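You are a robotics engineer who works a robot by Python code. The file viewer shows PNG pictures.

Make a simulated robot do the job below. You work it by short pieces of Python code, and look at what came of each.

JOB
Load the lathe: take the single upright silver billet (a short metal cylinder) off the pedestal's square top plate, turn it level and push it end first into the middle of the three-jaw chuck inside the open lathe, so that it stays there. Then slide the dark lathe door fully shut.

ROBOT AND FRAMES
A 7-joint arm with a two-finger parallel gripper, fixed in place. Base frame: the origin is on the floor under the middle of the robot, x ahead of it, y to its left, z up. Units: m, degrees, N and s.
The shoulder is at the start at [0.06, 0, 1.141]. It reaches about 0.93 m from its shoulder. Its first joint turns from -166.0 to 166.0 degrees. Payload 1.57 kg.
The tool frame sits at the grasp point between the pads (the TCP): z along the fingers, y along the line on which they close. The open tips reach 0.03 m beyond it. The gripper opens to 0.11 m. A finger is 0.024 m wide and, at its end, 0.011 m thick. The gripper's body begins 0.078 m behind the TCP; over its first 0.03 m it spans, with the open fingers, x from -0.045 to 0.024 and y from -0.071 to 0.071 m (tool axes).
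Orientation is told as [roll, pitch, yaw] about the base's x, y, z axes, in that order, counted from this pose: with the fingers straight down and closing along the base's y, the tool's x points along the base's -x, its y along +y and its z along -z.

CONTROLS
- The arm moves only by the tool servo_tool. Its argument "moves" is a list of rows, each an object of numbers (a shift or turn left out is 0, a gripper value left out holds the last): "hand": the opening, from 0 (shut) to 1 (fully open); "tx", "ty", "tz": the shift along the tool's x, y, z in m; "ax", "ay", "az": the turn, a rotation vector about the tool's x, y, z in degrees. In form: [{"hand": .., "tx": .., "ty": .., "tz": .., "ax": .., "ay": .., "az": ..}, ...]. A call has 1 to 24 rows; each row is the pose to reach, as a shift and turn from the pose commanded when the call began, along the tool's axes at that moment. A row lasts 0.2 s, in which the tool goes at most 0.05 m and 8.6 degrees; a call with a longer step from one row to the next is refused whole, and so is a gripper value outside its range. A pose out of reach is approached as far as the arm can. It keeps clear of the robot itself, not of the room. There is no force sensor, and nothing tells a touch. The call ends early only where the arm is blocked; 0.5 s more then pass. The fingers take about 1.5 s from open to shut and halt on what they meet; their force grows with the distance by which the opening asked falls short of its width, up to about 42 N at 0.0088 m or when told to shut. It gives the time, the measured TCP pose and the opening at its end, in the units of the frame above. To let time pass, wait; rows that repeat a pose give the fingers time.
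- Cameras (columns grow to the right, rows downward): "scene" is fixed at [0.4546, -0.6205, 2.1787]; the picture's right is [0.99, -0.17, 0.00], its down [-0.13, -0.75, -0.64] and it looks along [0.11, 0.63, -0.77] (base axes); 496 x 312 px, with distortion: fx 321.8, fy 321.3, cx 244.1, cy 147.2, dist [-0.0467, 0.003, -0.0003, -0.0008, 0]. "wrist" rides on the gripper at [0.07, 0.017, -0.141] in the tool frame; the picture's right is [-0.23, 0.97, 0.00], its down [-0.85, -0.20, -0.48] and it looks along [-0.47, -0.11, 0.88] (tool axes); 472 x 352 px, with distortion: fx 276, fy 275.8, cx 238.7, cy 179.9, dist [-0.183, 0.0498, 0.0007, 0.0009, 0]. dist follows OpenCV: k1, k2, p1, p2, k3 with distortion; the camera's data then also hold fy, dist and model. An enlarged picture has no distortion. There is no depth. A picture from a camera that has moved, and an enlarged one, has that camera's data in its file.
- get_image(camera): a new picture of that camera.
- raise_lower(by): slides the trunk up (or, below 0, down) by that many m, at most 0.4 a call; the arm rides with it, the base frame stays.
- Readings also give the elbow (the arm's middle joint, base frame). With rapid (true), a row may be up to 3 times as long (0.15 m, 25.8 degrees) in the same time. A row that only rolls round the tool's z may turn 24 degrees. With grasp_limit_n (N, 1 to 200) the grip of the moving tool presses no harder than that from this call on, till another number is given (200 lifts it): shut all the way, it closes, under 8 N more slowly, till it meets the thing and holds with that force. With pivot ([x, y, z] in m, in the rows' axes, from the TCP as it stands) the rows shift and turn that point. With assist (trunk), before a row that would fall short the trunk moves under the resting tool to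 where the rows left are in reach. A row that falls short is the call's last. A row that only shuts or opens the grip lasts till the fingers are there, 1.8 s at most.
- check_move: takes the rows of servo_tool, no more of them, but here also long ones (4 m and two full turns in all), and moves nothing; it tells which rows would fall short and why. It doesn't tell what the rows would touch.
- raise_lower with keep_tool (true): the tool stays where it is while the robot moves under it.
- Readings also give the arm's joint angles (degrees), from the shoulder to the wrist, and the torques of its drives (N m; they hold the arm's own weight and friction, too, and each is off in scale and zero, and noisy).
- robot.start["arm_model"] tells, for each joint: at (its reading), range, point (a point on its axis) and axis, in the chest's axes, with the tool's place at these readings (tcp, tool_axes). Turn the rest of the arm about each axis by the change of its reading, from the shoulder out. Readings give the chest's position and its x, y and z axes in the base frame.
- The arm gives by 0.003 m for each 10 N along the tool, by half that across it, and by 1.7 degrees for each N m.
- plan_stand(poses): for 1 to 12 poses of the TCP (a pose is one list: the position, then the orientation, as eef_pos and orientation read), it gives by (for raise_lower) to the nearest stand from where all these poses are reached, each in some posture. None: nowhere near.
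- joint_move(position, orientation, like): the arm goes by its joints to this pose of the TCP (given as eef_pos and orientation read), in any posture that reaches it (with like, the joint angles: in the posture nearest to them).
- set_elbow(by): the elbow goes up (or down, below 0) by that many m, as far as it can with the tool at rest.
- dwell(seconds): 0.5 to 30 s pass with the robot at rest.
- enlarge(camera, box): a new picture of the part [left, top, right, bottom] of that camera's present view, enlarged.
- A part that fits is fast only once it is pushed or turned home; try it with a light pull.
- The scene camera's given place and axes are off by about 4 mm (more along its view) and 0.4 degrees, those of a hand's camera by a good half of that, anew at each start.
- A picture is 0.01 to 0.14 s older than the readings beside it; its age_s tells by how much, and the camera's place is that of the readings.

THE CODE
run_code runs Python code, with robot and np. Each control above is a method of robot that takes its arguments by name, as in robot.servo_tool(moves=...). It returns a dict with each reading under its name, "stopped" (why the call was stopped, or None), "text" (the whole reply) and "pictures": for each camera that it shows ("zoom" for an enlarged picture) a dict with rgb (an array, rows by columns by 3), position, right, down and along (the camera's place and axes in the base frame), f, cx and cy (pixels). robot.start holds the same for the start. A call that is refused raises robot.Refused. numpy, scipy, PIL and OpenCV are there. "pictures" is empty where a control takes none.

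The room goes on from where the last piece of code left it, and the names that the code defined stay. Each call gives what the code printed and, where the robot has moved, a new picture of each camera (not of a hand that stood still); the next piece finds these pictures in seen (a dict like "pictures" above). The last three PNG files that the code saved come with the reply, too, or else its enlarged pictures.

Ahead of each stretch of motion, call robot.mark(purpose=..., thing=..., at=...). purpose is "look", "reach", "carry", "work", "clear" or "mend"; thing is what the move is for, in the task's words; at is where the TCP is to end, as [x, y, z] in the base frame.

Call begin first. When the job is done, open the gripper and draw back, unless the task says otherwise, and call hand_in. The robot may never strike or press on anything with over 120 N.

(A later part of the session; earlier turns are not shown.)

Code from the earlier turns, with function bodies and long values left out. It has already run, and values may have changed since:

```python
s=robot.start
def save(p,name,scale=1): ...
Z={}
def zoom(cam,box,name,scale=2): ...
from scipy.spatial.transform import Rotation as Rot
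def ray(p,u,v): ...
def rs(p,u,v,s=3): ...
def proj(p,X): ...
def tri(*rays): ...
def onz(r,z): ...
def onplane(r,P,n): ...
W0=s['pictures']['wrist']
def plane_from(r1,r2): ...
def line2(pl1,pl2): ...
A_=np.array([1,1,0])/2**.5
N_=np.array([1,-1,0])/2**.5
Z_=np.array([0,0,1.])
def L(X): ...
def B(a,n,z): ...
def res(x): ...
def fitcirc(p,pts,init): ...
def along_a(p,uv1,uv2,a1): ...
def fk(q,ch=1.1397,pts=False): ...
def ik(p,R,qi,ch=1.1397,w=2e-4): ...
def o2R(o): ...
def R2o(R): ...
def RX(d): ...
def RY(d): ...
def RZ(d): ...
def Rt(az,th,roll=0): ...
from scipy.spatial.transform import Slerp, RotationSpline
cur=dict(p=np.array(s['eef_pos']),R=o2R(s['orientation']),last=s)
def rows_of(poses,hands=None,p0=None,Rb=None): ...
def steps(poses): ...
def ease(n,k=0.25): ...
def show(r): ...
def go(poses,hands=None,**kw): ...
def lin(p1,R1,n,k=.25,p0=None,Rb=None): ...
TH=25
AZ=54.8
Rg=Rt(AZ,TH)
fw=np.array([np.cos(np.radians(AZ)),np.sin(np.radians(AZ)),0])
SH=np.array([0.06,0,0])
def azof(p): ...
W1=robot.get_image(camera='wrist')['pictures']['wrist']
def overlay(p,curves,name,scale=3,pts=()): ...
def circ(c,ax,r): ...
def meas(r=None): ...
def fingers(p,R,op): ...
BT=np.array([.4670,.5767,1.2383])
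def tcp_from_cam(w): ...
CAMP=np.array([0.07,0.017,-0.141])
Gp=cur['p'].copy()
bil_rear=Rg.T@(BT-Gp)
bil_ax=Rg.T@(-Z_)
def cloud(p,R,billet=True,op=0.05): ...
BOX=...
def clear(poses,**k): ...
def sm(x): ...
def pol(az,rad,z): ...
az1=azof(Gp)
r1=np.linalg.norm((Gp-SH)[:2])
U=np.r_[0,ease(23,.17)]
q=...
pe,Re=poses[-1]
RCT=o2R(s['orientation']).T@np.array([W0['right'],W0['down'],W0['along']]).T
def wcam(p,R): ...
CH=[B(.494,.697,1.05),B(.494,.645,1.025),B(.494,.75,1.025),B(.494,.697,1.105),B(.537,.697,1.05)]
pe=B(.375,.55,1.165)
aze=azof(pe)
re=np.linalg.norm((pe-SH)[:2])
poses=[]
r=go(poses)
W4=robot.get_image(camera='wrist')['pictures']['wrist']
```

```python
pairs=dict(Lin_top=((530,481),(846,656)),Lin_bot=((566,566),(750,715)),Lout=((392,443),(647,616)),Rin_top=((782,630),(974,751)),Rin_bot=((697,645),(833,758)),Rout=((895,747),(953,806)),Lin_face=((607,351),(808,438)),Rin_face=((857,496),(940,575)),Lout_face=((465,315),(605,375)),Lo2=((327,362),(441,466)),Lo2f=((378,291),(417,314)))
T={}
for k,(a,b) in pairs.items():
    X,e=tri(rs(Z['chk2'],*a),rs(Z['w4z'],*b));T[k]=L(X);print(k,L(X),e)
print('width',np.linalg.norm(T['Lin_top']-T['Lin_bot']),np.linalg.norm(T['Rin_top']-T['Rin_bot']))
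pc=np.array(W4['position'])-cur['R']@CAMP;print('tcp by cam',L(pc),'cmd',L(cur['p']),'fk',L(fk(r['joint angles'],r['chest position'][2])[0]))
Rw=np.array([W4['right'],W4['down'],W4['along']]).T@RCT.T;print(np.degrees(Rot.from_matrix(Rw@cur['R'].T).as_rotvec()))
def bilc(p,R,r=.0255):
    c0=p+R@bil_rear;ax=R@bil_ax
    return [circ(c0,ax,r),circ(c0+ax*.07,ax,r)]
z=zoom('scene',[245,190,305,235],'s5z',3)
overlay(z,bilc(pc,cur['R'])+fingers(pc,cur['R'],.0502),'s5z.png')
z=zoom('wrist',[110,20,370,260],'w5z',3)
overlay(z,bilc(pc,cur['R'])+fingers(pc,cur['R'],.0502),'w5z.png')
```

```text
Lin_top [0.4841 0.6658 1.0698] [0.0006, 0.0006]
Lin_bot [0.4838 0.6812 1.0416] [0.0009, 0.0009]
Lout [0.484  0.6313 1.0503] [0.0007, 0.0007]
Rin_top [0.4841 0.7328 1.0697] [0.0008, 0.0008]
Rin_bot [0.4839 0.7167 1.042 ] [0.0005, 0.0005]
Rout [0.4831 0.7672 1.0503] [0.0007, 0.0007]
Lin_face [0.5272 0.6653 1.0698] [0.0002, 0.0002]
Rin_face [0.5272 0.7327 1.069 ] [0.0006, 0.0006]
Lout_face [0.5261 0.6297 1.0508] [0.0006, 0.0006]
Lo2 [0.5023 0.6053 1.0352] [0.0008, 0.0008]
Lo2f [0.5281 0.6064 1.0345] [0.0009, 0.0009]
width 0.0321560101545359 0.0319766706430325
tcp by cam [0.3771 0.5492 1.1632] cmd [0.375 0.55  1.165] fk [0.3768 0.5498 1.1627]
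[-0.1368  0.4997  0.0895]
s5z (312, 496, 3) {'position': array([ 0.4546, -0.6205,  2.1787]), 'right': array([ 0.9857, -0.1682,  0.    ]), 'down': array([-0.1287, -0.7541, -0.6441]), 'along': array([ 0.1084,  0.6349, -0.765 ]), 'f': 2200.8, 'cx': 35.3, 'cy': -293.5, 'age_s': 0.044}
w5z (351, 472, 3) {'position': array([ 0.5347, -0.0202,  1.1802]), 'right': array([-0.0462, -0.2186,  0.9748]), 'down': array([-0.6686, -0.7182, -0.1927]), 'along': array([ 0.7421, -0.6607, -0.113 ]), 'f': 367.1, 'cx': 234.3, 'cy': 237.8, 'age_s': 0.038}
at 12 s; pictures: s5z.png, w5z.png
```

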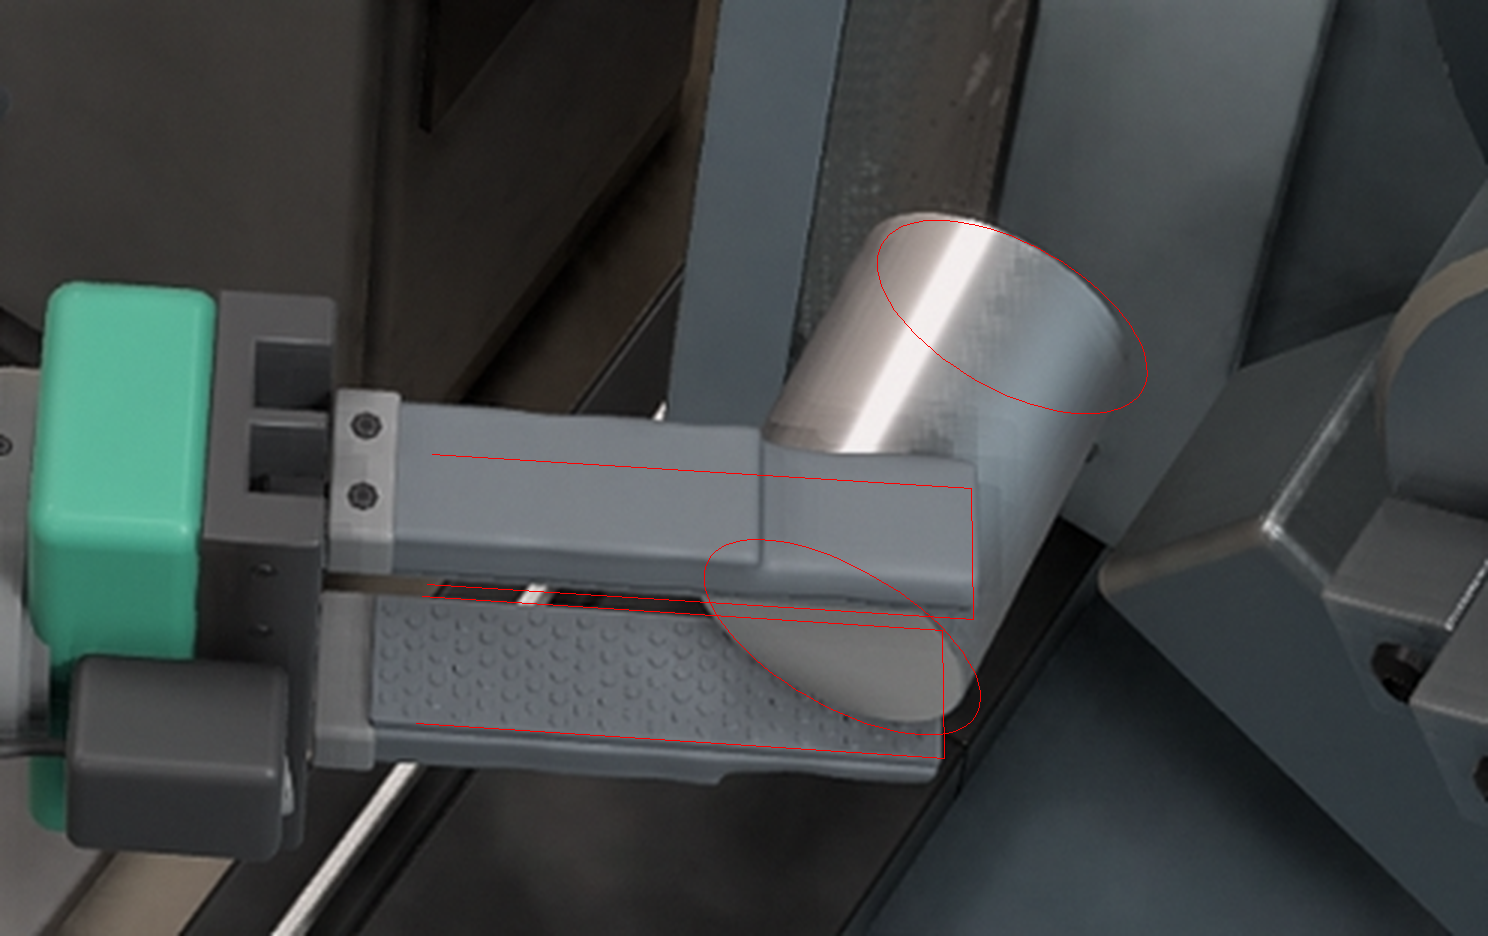

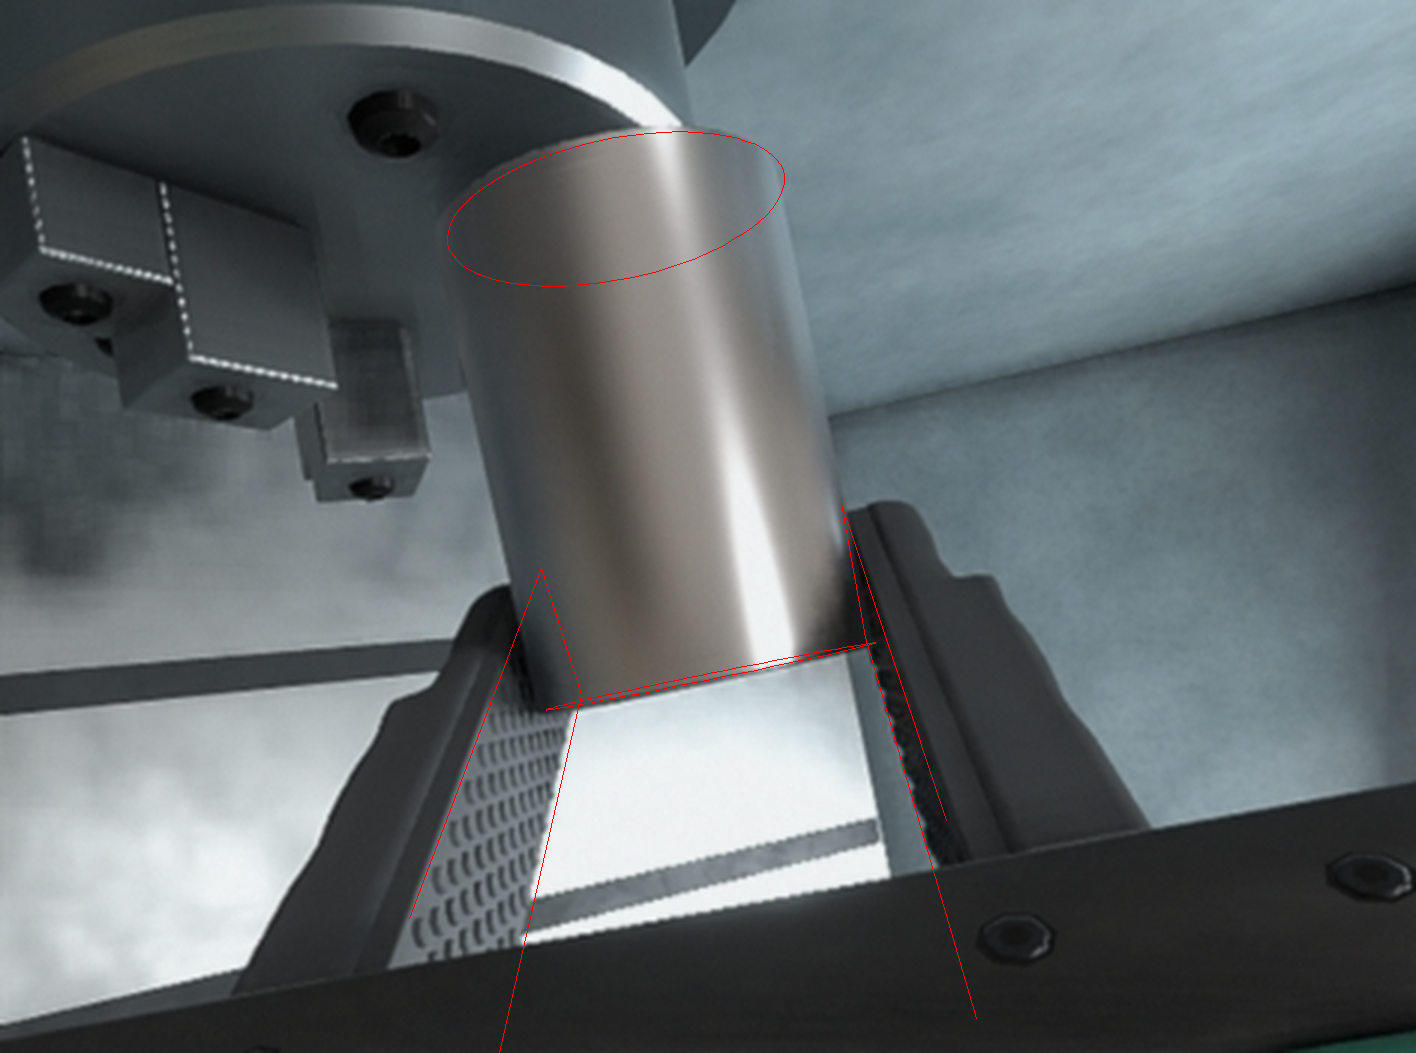

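```python
CN,CZ,AJ,AF=0.6991,1.0706,0.484,0.527
Ri=Rt(-45,TH,90)
bil_rear=Rg.T@(fw*0.0095-Z_*0.0007);bil_rear[1]=-0.0005
def tcp_for(a_end,n=CN,z=CZ,R=None):
    R=Ri if R is None else R
    return B(a_end,n,z)-R@(bil_rear+bil_ax*0.07)
p1=tcp_for(0.470)+np.array([0,0,0.0015])-A_*0.001
p0=cur['p'].copy();sl=Slerp([0,1],Rot.from_matrix([cur['R'],Ri]))
poses=[]
for u in ease(9,.35):
    c1=p0+(p1-p0)*.4-A_*0.008;c2=p1-A_*0.03
    poses.append(((1-u)**3*p0+3*u*(1-u)**2*c1+3*u*u*(1-u)*c2+u**3*p1,sl(min(1,u*1.3)).as_matrix()))
print(L(p1),robot.check_move(moves=rows_of(poses))['text'])
robot.mark(purpose='carry',thing='silver billet',at=tcp_for(AF).round(4).tolist())
r=go(poses)
def campose():
    w=robot.get_image(camera='wrist')['pictures']['wrist']
    Rw=np.array([w['right'],w['down'],w['along']]).T@RCT.T
    Rw=Rot.from_matrix(Rw).as_matrix()
    return np.array(w['position'])-cur['R']@CAMP,Rw,w
def jaws():
    out=[]
    for ang in(90,210,330):
        er=np.cos(np.radians(ang))*N_+np.sin(np.radians(ang))*Z_;et=np.cross(A_,er)
        c=B(AJ,CN,CZ)
        out.append(np.array([c+er*rr+et*tt for rr,tt in[(.0296,-.016),(.0296,.016),(.0696,.016),(.0696,-.016),(.0296,-.016)]]))
        for tt in(-.016,.016): out.append(np.array([c+er*.0296+et*tt,c+er*.0296+et*tt+A_*(AF-AJ)]))
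    return out
def look(tag,sb=[285,190,355,250],wb=[110,0,370,220]):
    pc,Rw,w=campose();print('tcp by cam',L(pc),'cmd',L(cur['p']),'rot',np.degrees(Rot.from_matrix(Rw@cur['R'].T).as_rotvec()))
    print('billet end',L(pc+cur['R']@(bil_rear+bil_ax*.07)))
    z=zoom('scene',sb,'s'+tag,3);overlay(z,bilc(pc,cur['R'])+jaws(),'s'+tag+'.png')
    z=zoom('wrist',wb,'w'+tag,3);overlay(z,bilc(pc,cur['R'])+jaws(),'w'+tag+'.png')
look('6')
```

```text
[0.3983 0.6896 1.0726] every row is in reach
steps (np.float64(0.0379887834138075), np.float64(1.3835807093014854)) 9
clock: 13.9
eef_pos: [0.7715, -0.2037, 1.0711]
orientation: [89.9, -0.3, -109.8]
opening: 0.0502
joint angles: [12.7, 14.6, 58.1, 59.8, 9.6, -42.0, 96.2]
joint torques: [0.49, -21.77, -16.9, -10.86, 0.37, -2.15, 0.34]
elbow: [0.2549, -0.0437, 1.2914]
joints allow a turn about the tool's z of: [70.0, -270.0]
trunk travel left (down, up): [-0.538, 0.052]
chest position: [0.0009, -0.0006, 1.131]
chest axes: [[1.0, 0.0, -0.0004], [0.0, 1.0, 0.0001], [0.0004, -0.0001, 1.0]]
L [0.4015 0.6896 1.0711] err [ 0.0022  0.0023 -0.0015] rot err [-0.248   0.1961  0.1997] stopped None
tcp by cam [0.3997 0.6888 1.0697] cmd [0.3983 0.6896 1.0726] rot [-0.1714  0.2804  0.2269]
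billet end [0.4704 0.6983 1.0692]
s6 (312, 496, 3) {'position': array([ 0.4546, -0.6205,  2.1787]), 'right': array([ 0.9857, -0.1682,  0.    ]), 'down': array([-0.1287, -0.7541, -0.6441]), 'along': array([ 0.1084,  0.6349, -0.765 ]), 'f': 1638.6, 'cx': -141.9, 'cy': -219.0, 'age_s': 0.099}
w6 (351, 472, 3) {'position': array([ 0.6611, -0.0904,  1.0867]), 'right': array([-0.0731, -0.2109,  0.9748]), 'down': array([-0.7403, -0.6434, -0.1947]), 'along': array([ 0.6682, -0.7359, -0.1092]), 'f': 392.5, 'cx': 234.3, 'cy': 291.1, 'age_s': 0.027}
at 14 s; pictures: scene, wrist, s6.png, w6.png
```

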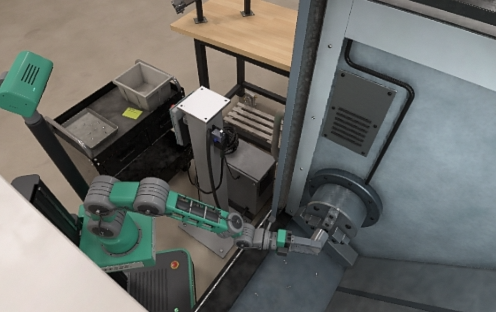

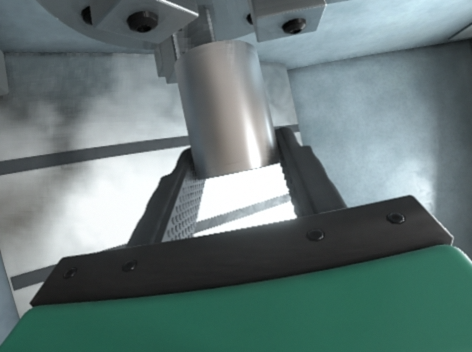

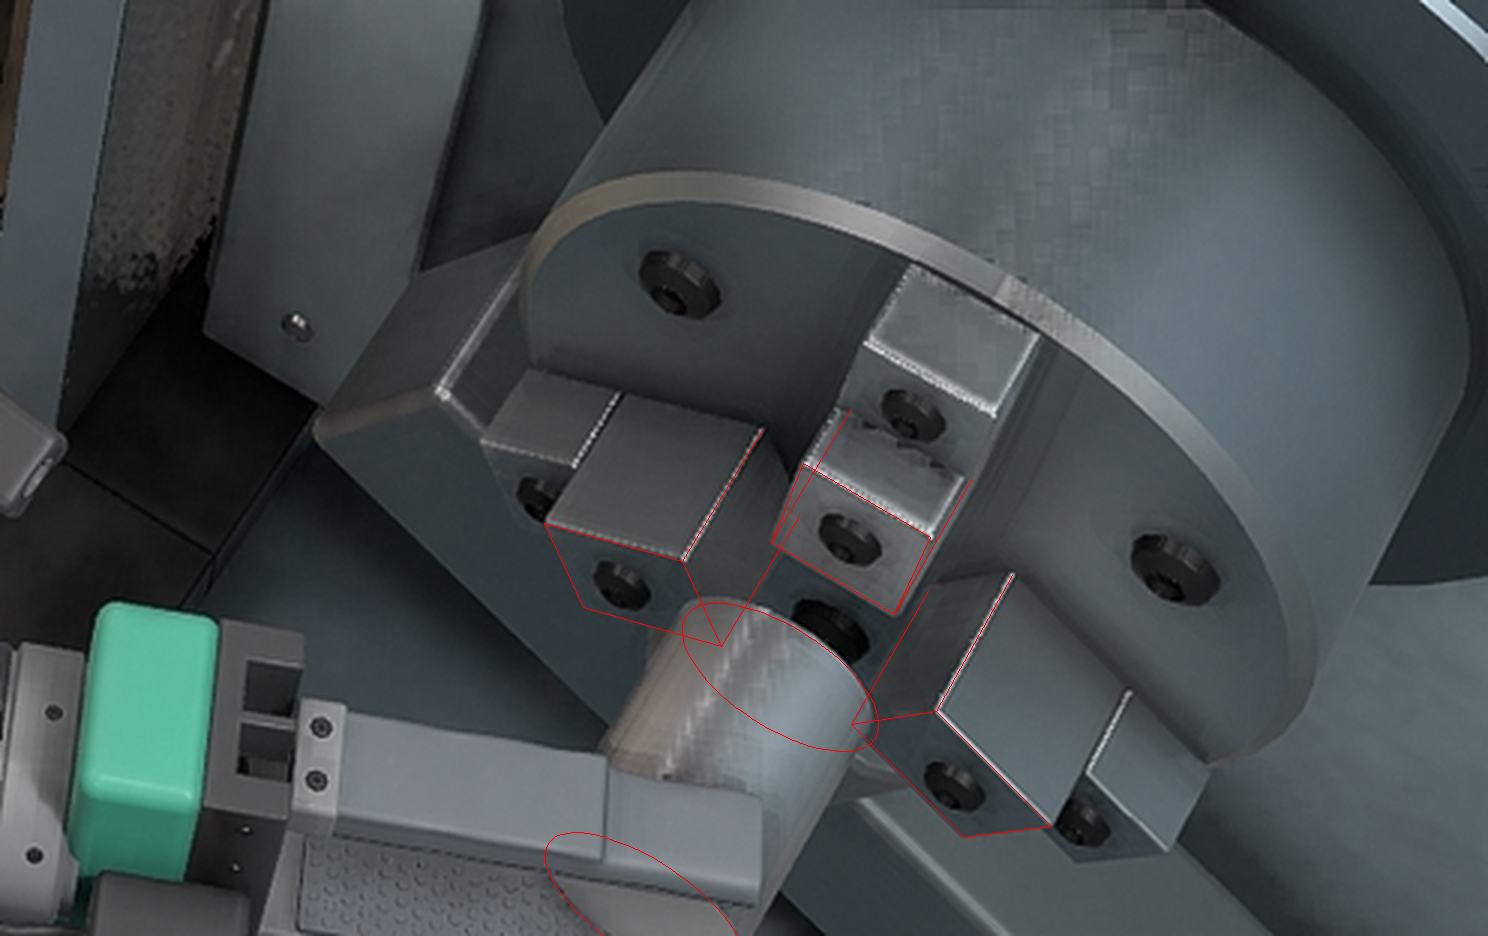

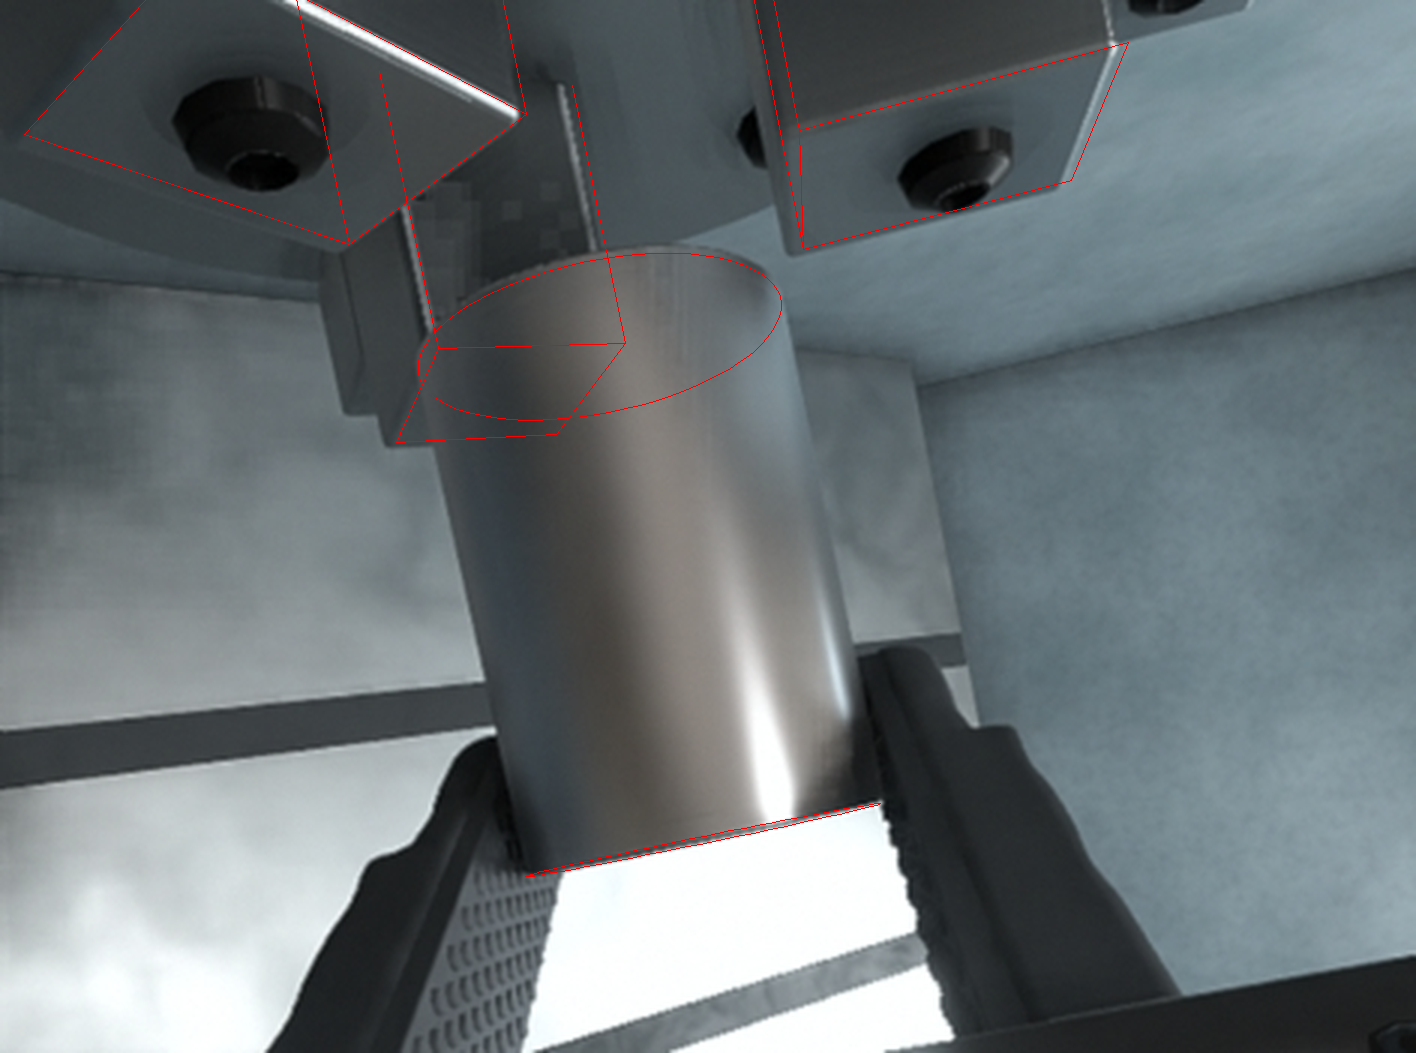

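```python
p0=cur['p'].copy();poses=[]
for d_ in(0.006,0.016,0.028,0.039,0.047,0.052,0.055,0.057):
    poses.append((p0+A_*d_+N_*0.001+Z_*0.0003,Ri))
robot.mark(purpose='work',thing='silver billet into the chuck',at=poses[-1][0].round(4).tolist())
tq0=np.array(r['joint torques'])
r=go(poses)
print(np.array(r['joint torques'])-tq0)
look('7',sb=[295,190,355,245])
```

```text
steps (np.float64(0.012000000000000075), np.float64(6.207730886676905e-15)) 8
clock: 16.0
eef_pos: [0.8114, -0.1647, 1.0705]
orientation: [89.9, -0.3, -109.8]
opening: 0.0502
joint angles: [6.5, 22.7, 54.3, 52.1, 17.0, -37.8, 100.4]
joint torques: [0.72, -23.43, -17.15, -11.13, 0.49, -2.11, 0.25]
elbow: [0.2818, -0.0257, 1.2722]
joints allow a turn about the tool's z of: [70.0, -270.0]
trunk travel left (down, up): [-0.538, 0.052]
chest position: [0.0009, -0.0005, 1.131]
chest axes: [[1.0, 0.0, -0.0004], [0.0, 1.0, 0.0], [0.0004, 0.0, 1.0]]
L [0.4573 0.6902 1.0705] err [ 0.0011  0.0017 -0.0024] rot err [-0.248   0.1961  0.1997] stopped None
[ 0.23 -1.66 -0.25 -0.27  0.12  0.04 -0.09]
tcp by cam [0.4575 0.691  1.0711] cmd [0.4553 0.6906 1.0729] rot [-0.2196  0.1802  0.2719]
billet end [0.5282 0.7005 1.0706]
s7 (312, 496, 3) {'position': array([ 0.4546, -0.6205,  2.1787]), 'right': array([ 0.9857, -0.1682,  0.    ]), 'down': array([-0.1287, -0.7541, -0.6441]), 'along': array([ 0.1084,  0.6349, -0.765 ]), 'f': 1789.3, 'cx': -205.9, 'cy': -239.1, 'age_s': 0.07}
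w7 (351, 472, 3) {'position': array([ 0.7035, -0.0511,  1.0881]), 'right': array([-0.0746, -0.2101,  0.9748]), 'down': array([-0.7395, -0.6441, -0.1955]), 'along': array([ 0.669 , -0.7354, -0.1074]), 'f': 392.5, 'cx': 234.3, 'cy': 291.1, 'age_s': 0.031}
at 16 s; pictures: scene, wrist, s7.png, w7.png
```

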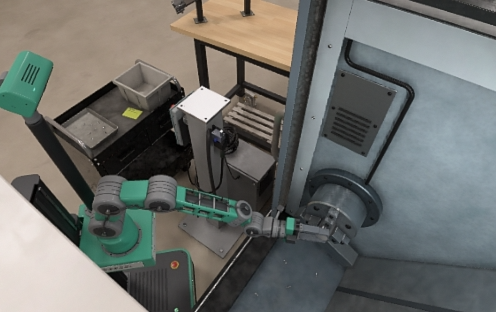

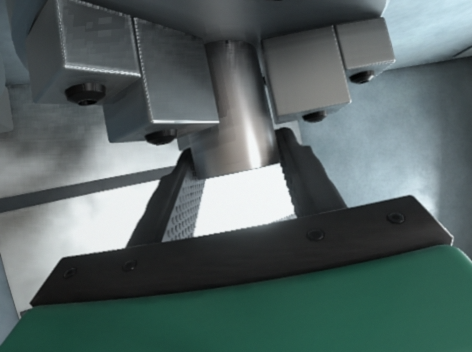

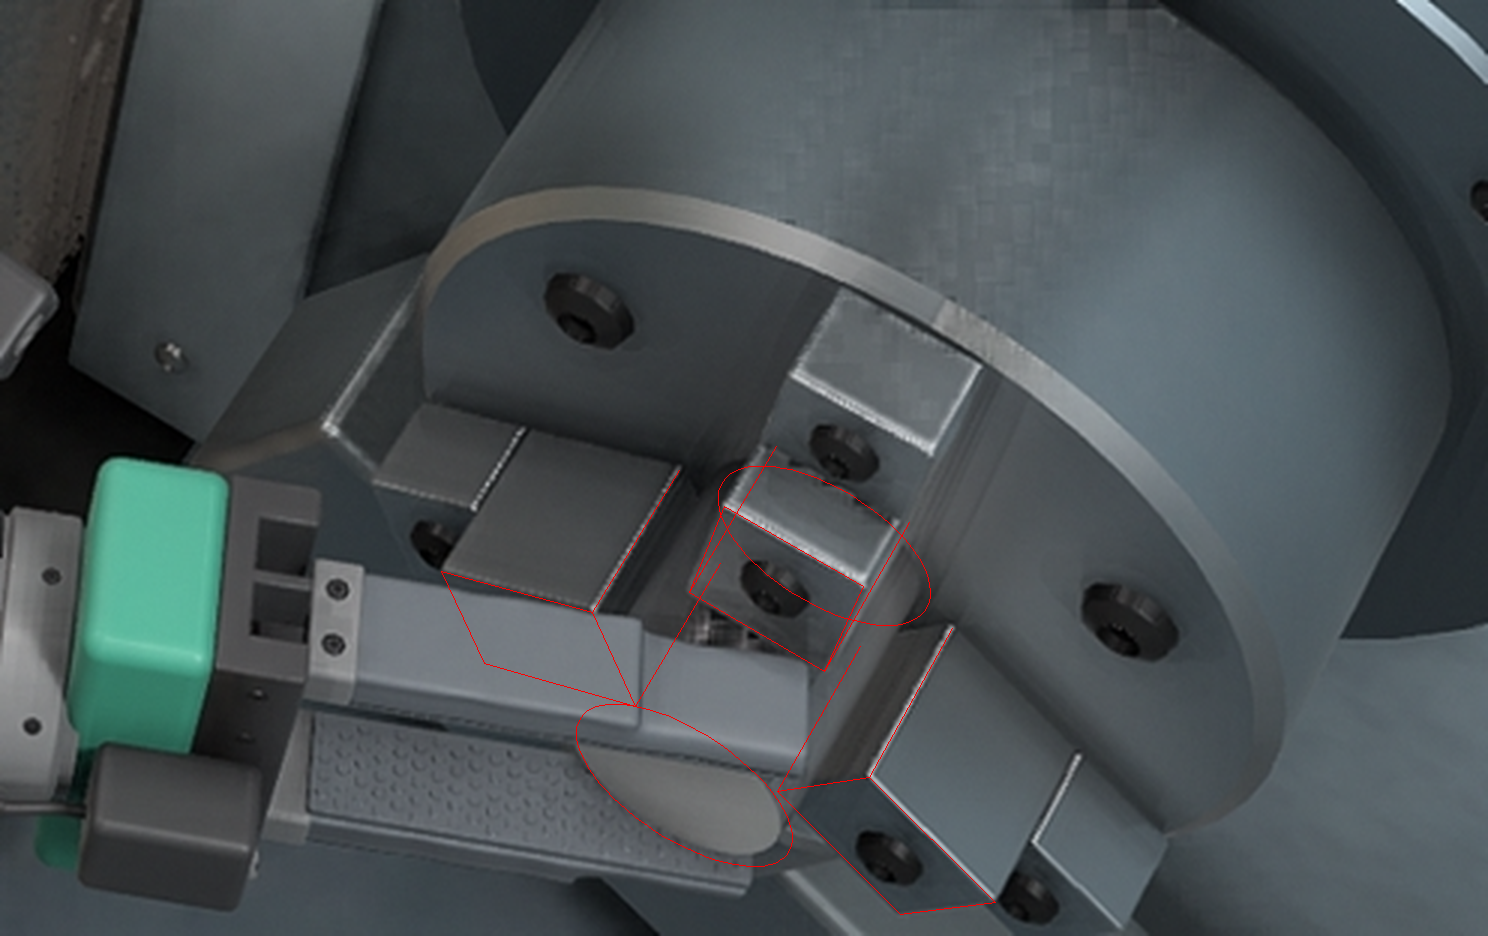

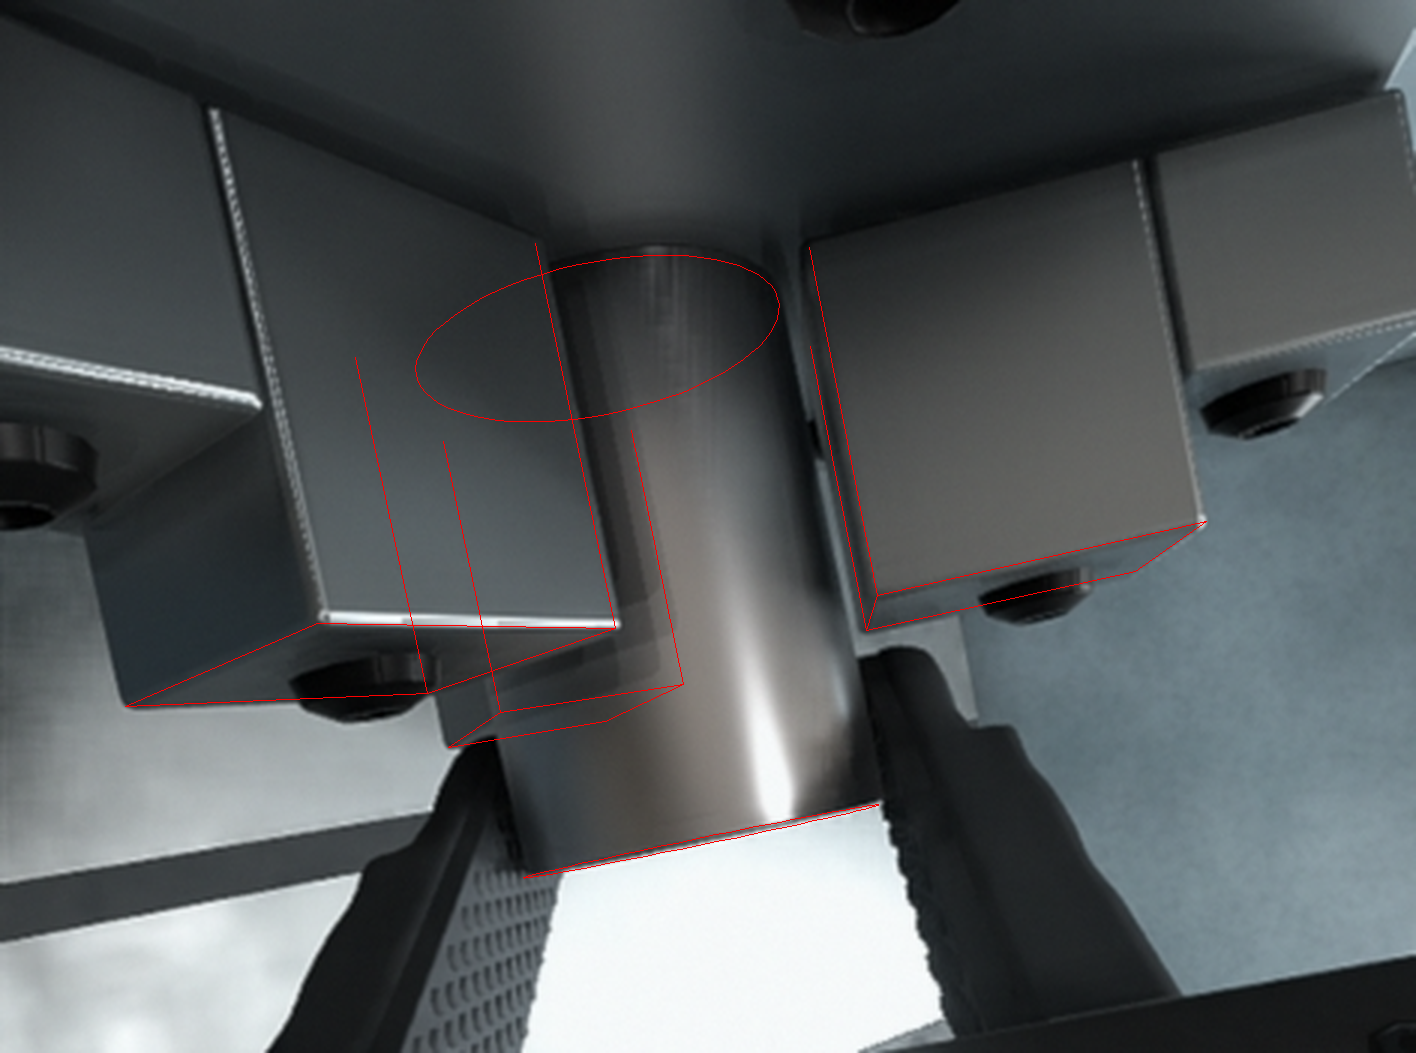

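```python
z=zoom('wrist',[185,15,275,80],'w7b',3)
im=np.clip((z['rgb'].astype(float)/255)**0.55*255*1.2,0,255).astype(np.uint8);save(im,'w7b.png',3)
z=zoom('wrist',[235,95,315,175],'w7c',3)
```

```text
w7b (351, 472, 3) {'position': array([ 0.7035, -0.0511,  1.0881]), 'right': array([-0.0746, -0.2101,  0.9748]), 'down': array([-0.7395, -0.6441, -0.1955]), 'along': array([ 0.669 , -0.7354, -0.1074]), 'f': 1273.4, 'cx': 280.4, 'cy': 824.0, 'age_s': 0.031}
w7c (351, 472, 3) {'position': array([ 0.7035, -0.0511,  1.0881]), 'right': array([-0.0746, -0.2101,  0.9748]), 'down': array([-0.7395, -0.6441, -0.1955]), 'along': array([ 0.669 , -0.7354, -0.1074]), 'f': 1168.0, 'cx': 77.3, 'cy': 371.4, 'age_s': 0.031}
at 16 s; pictures: w7b.png, w7c.png
```

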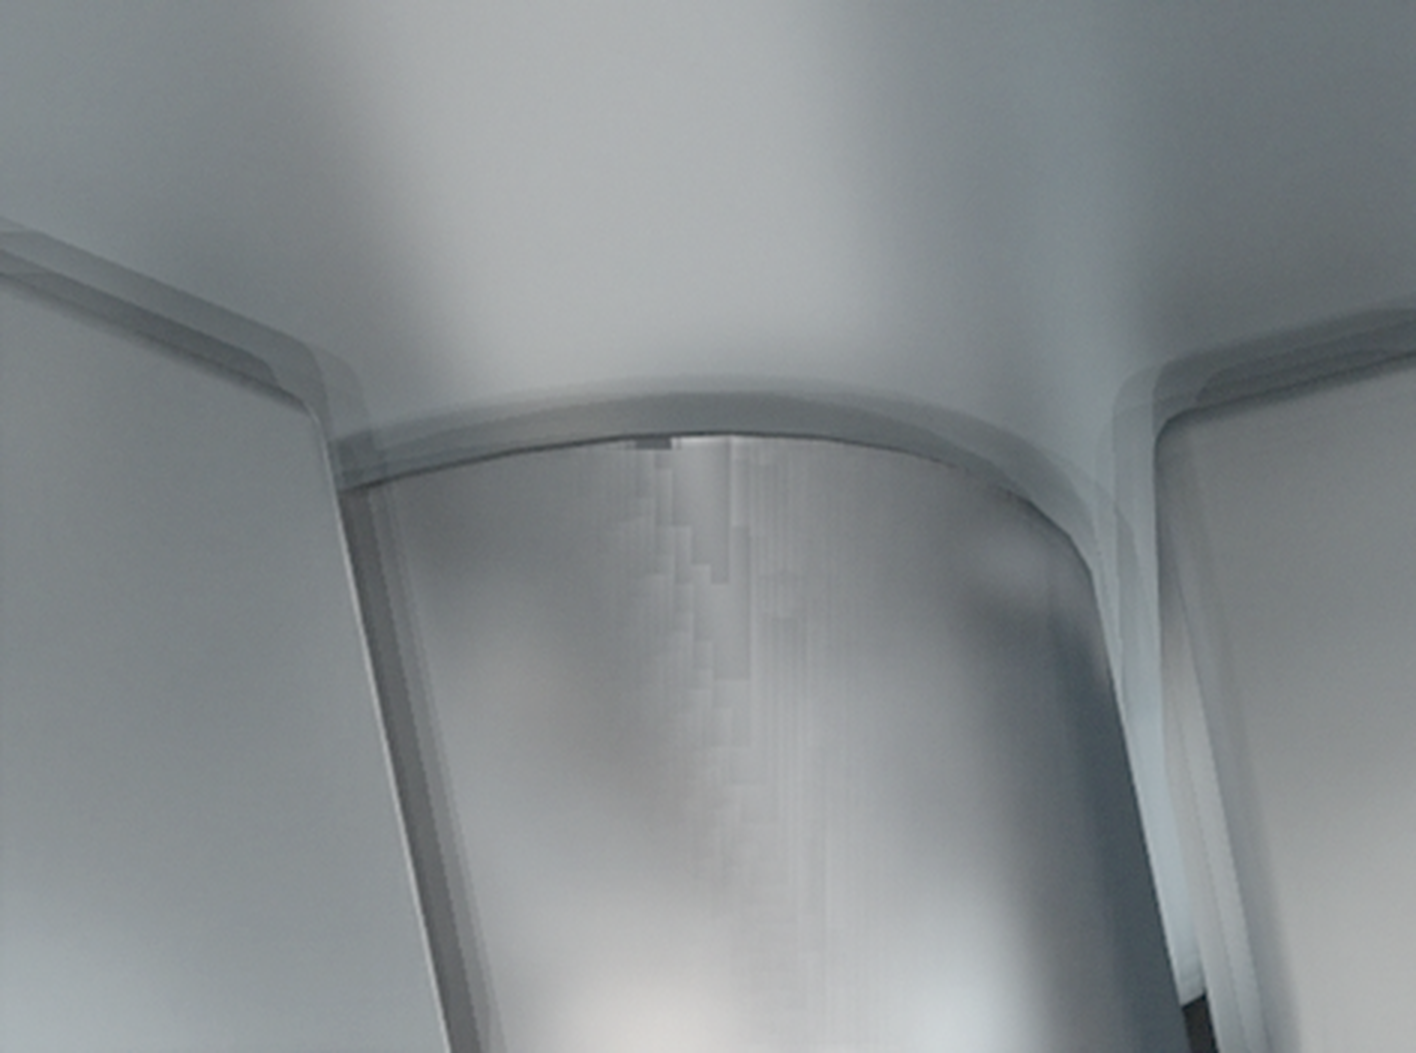

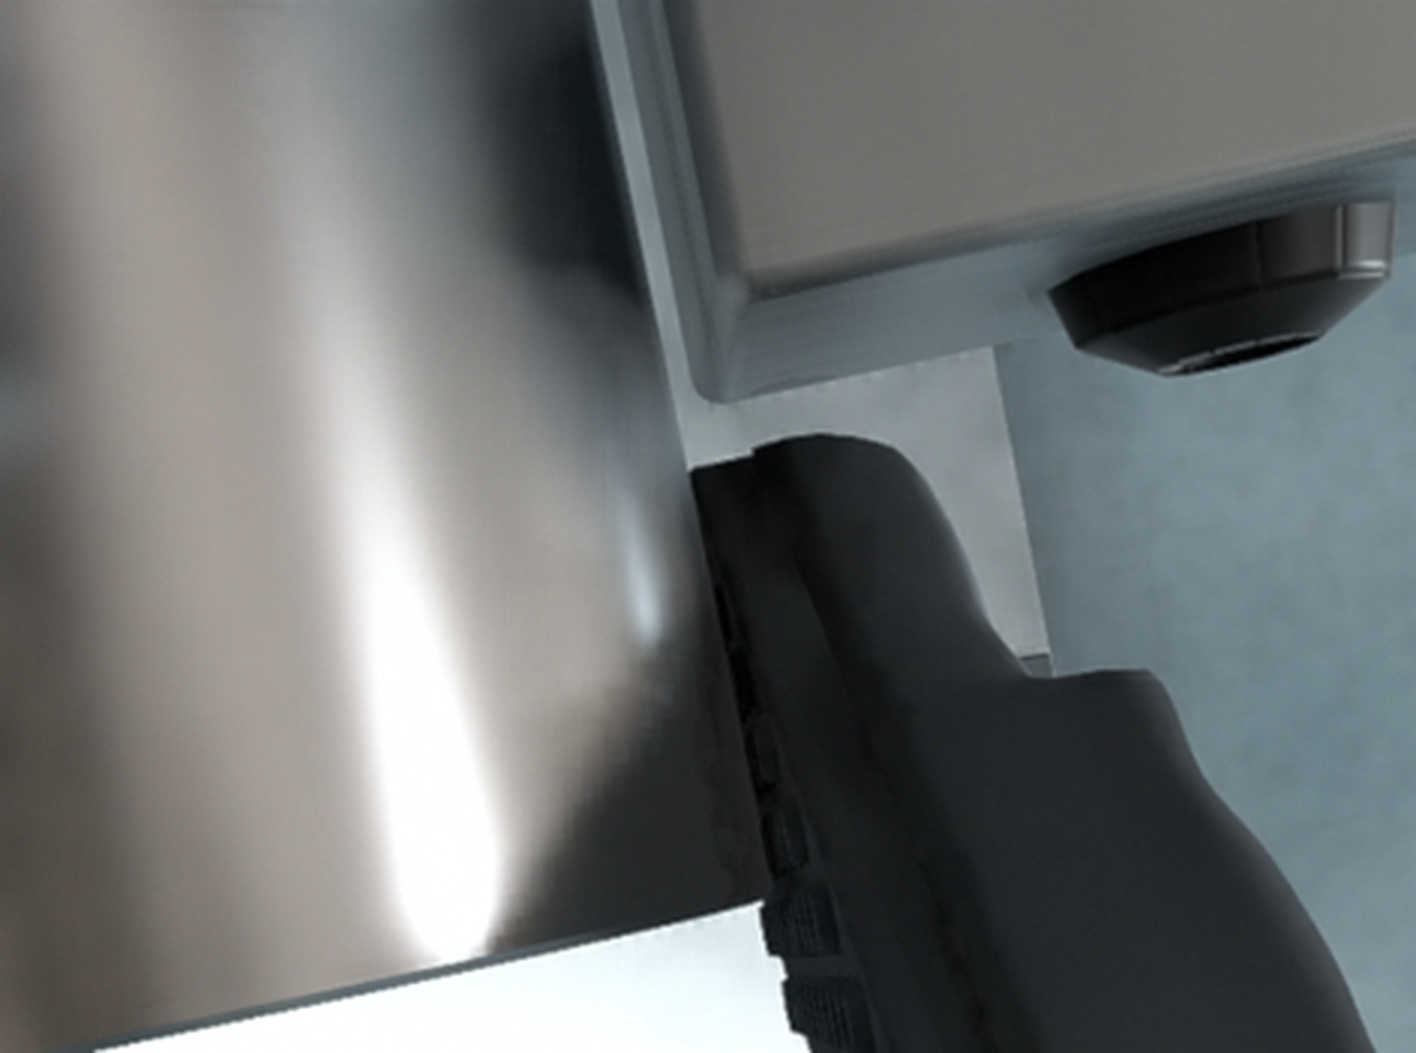

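```python
p0=cur['p'].copy();tq0=np.array(r['joint torques'])
r=go([(p0+A_*0.0015-N_*0.0003,Ri),(p0+A_*0.0025-N_*0.0005,Ri)])
print(np.array(r['joint torques'])-tq0)
look('8',sb=[295,190,355,245])
z=zoom('wrist',[185,15,275,80],'w8b',3)
im=np.clip((z['rgb'].astype(float)/255)**0.55*255*1.2,0,255).astype(np.uint8);save(im,'w8b.png',3)
```

```text
steps (np.float64(0.00152970585407785), np.float64(0.0)) 2
clock: 16.6
eef_pos: [0.8121, -0.1644, 1.0725]
orientation: [90.1, -0.1, -109.8]
opening: 0.0502
joint angles: [6.2, 22.9, 54.2, 52.0, 17.6, -37.7, 100.8]
joint torques: [-2.07, -23.58, -17.02, -11.19, -0.14, -2.17, 0.22]
elbow: [0.2799, -0.0261, 1.2742]
joints allow a turn about the tool's z of: [70.0, -270.0]
trunk travel left (down, up): [-0.538, 0.052]
chest position: [0.0007, -0.0007, 1.131]
chest axes: [[1.0, -0.0004, -0.0002], [0.0004, 1.0, 0.0003], [0.0002, -0.0003, 1.0]]
L [0.458  0.6905 1.0725] err [ 0.0004 -0.0001 -0.0004] rot err [-0.1281 -0.06    0.2001] stopped None
[-2.79 -0.15  0.13 -0.06 -0.63 -0.06 -0.03]
tcp by cam [0.4609 0.6888 1.0701] cmd [0.4578 0.6901 1.0729] rot [-0.1766  0.1368 -0.0954]
billet end [0.5316 0.6983 1.0696]
s8 (312, 496, 3) {'position': array([ 0.4546, -0.6205,  2.1787]), 'right': array([ 0.9857, -0.1682,  0.    ]), 'down': array([-0.1287, -0.7541, -0.6441]), 'along': array([ 0.1084,  0.6349, -0.765 ]), 'f': 1789.3, 'cx': -205.9, 'cy': -239.1, 'age_s': 0.071}
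w8 (351, 472, 3) {'position': array([ 0.7044, -0.0472,  1.0871]), 'right': array([-0.0767, -0.2104,  0.9746]), 'down': array([-0.7434, -0.6392, -0.1965]), 'along': array([ 0.6643, -0.7396, -0.1074]), 'f': 392.5, 'cx': 234.3, 'cy': 291.1, 'age_s': 0.032}
w8b (351, 472, 3) {'position': array([ 0.7044, -0.0472,  1.0871]), 'right': array([-0.0767, -0.2104,  0.9746]), 'down': array([-0.7434, -0.6392, -0.1965]), 'along': array([ 0.6643, -0.7396, -0.1074]), 'f': 1273.4, 'cx': 280.4, 'cy': 824.0, 'age_s': 0.032}
at 17 s; pictures: scene, wrist, s8.png, w8.png, w8b.png
```

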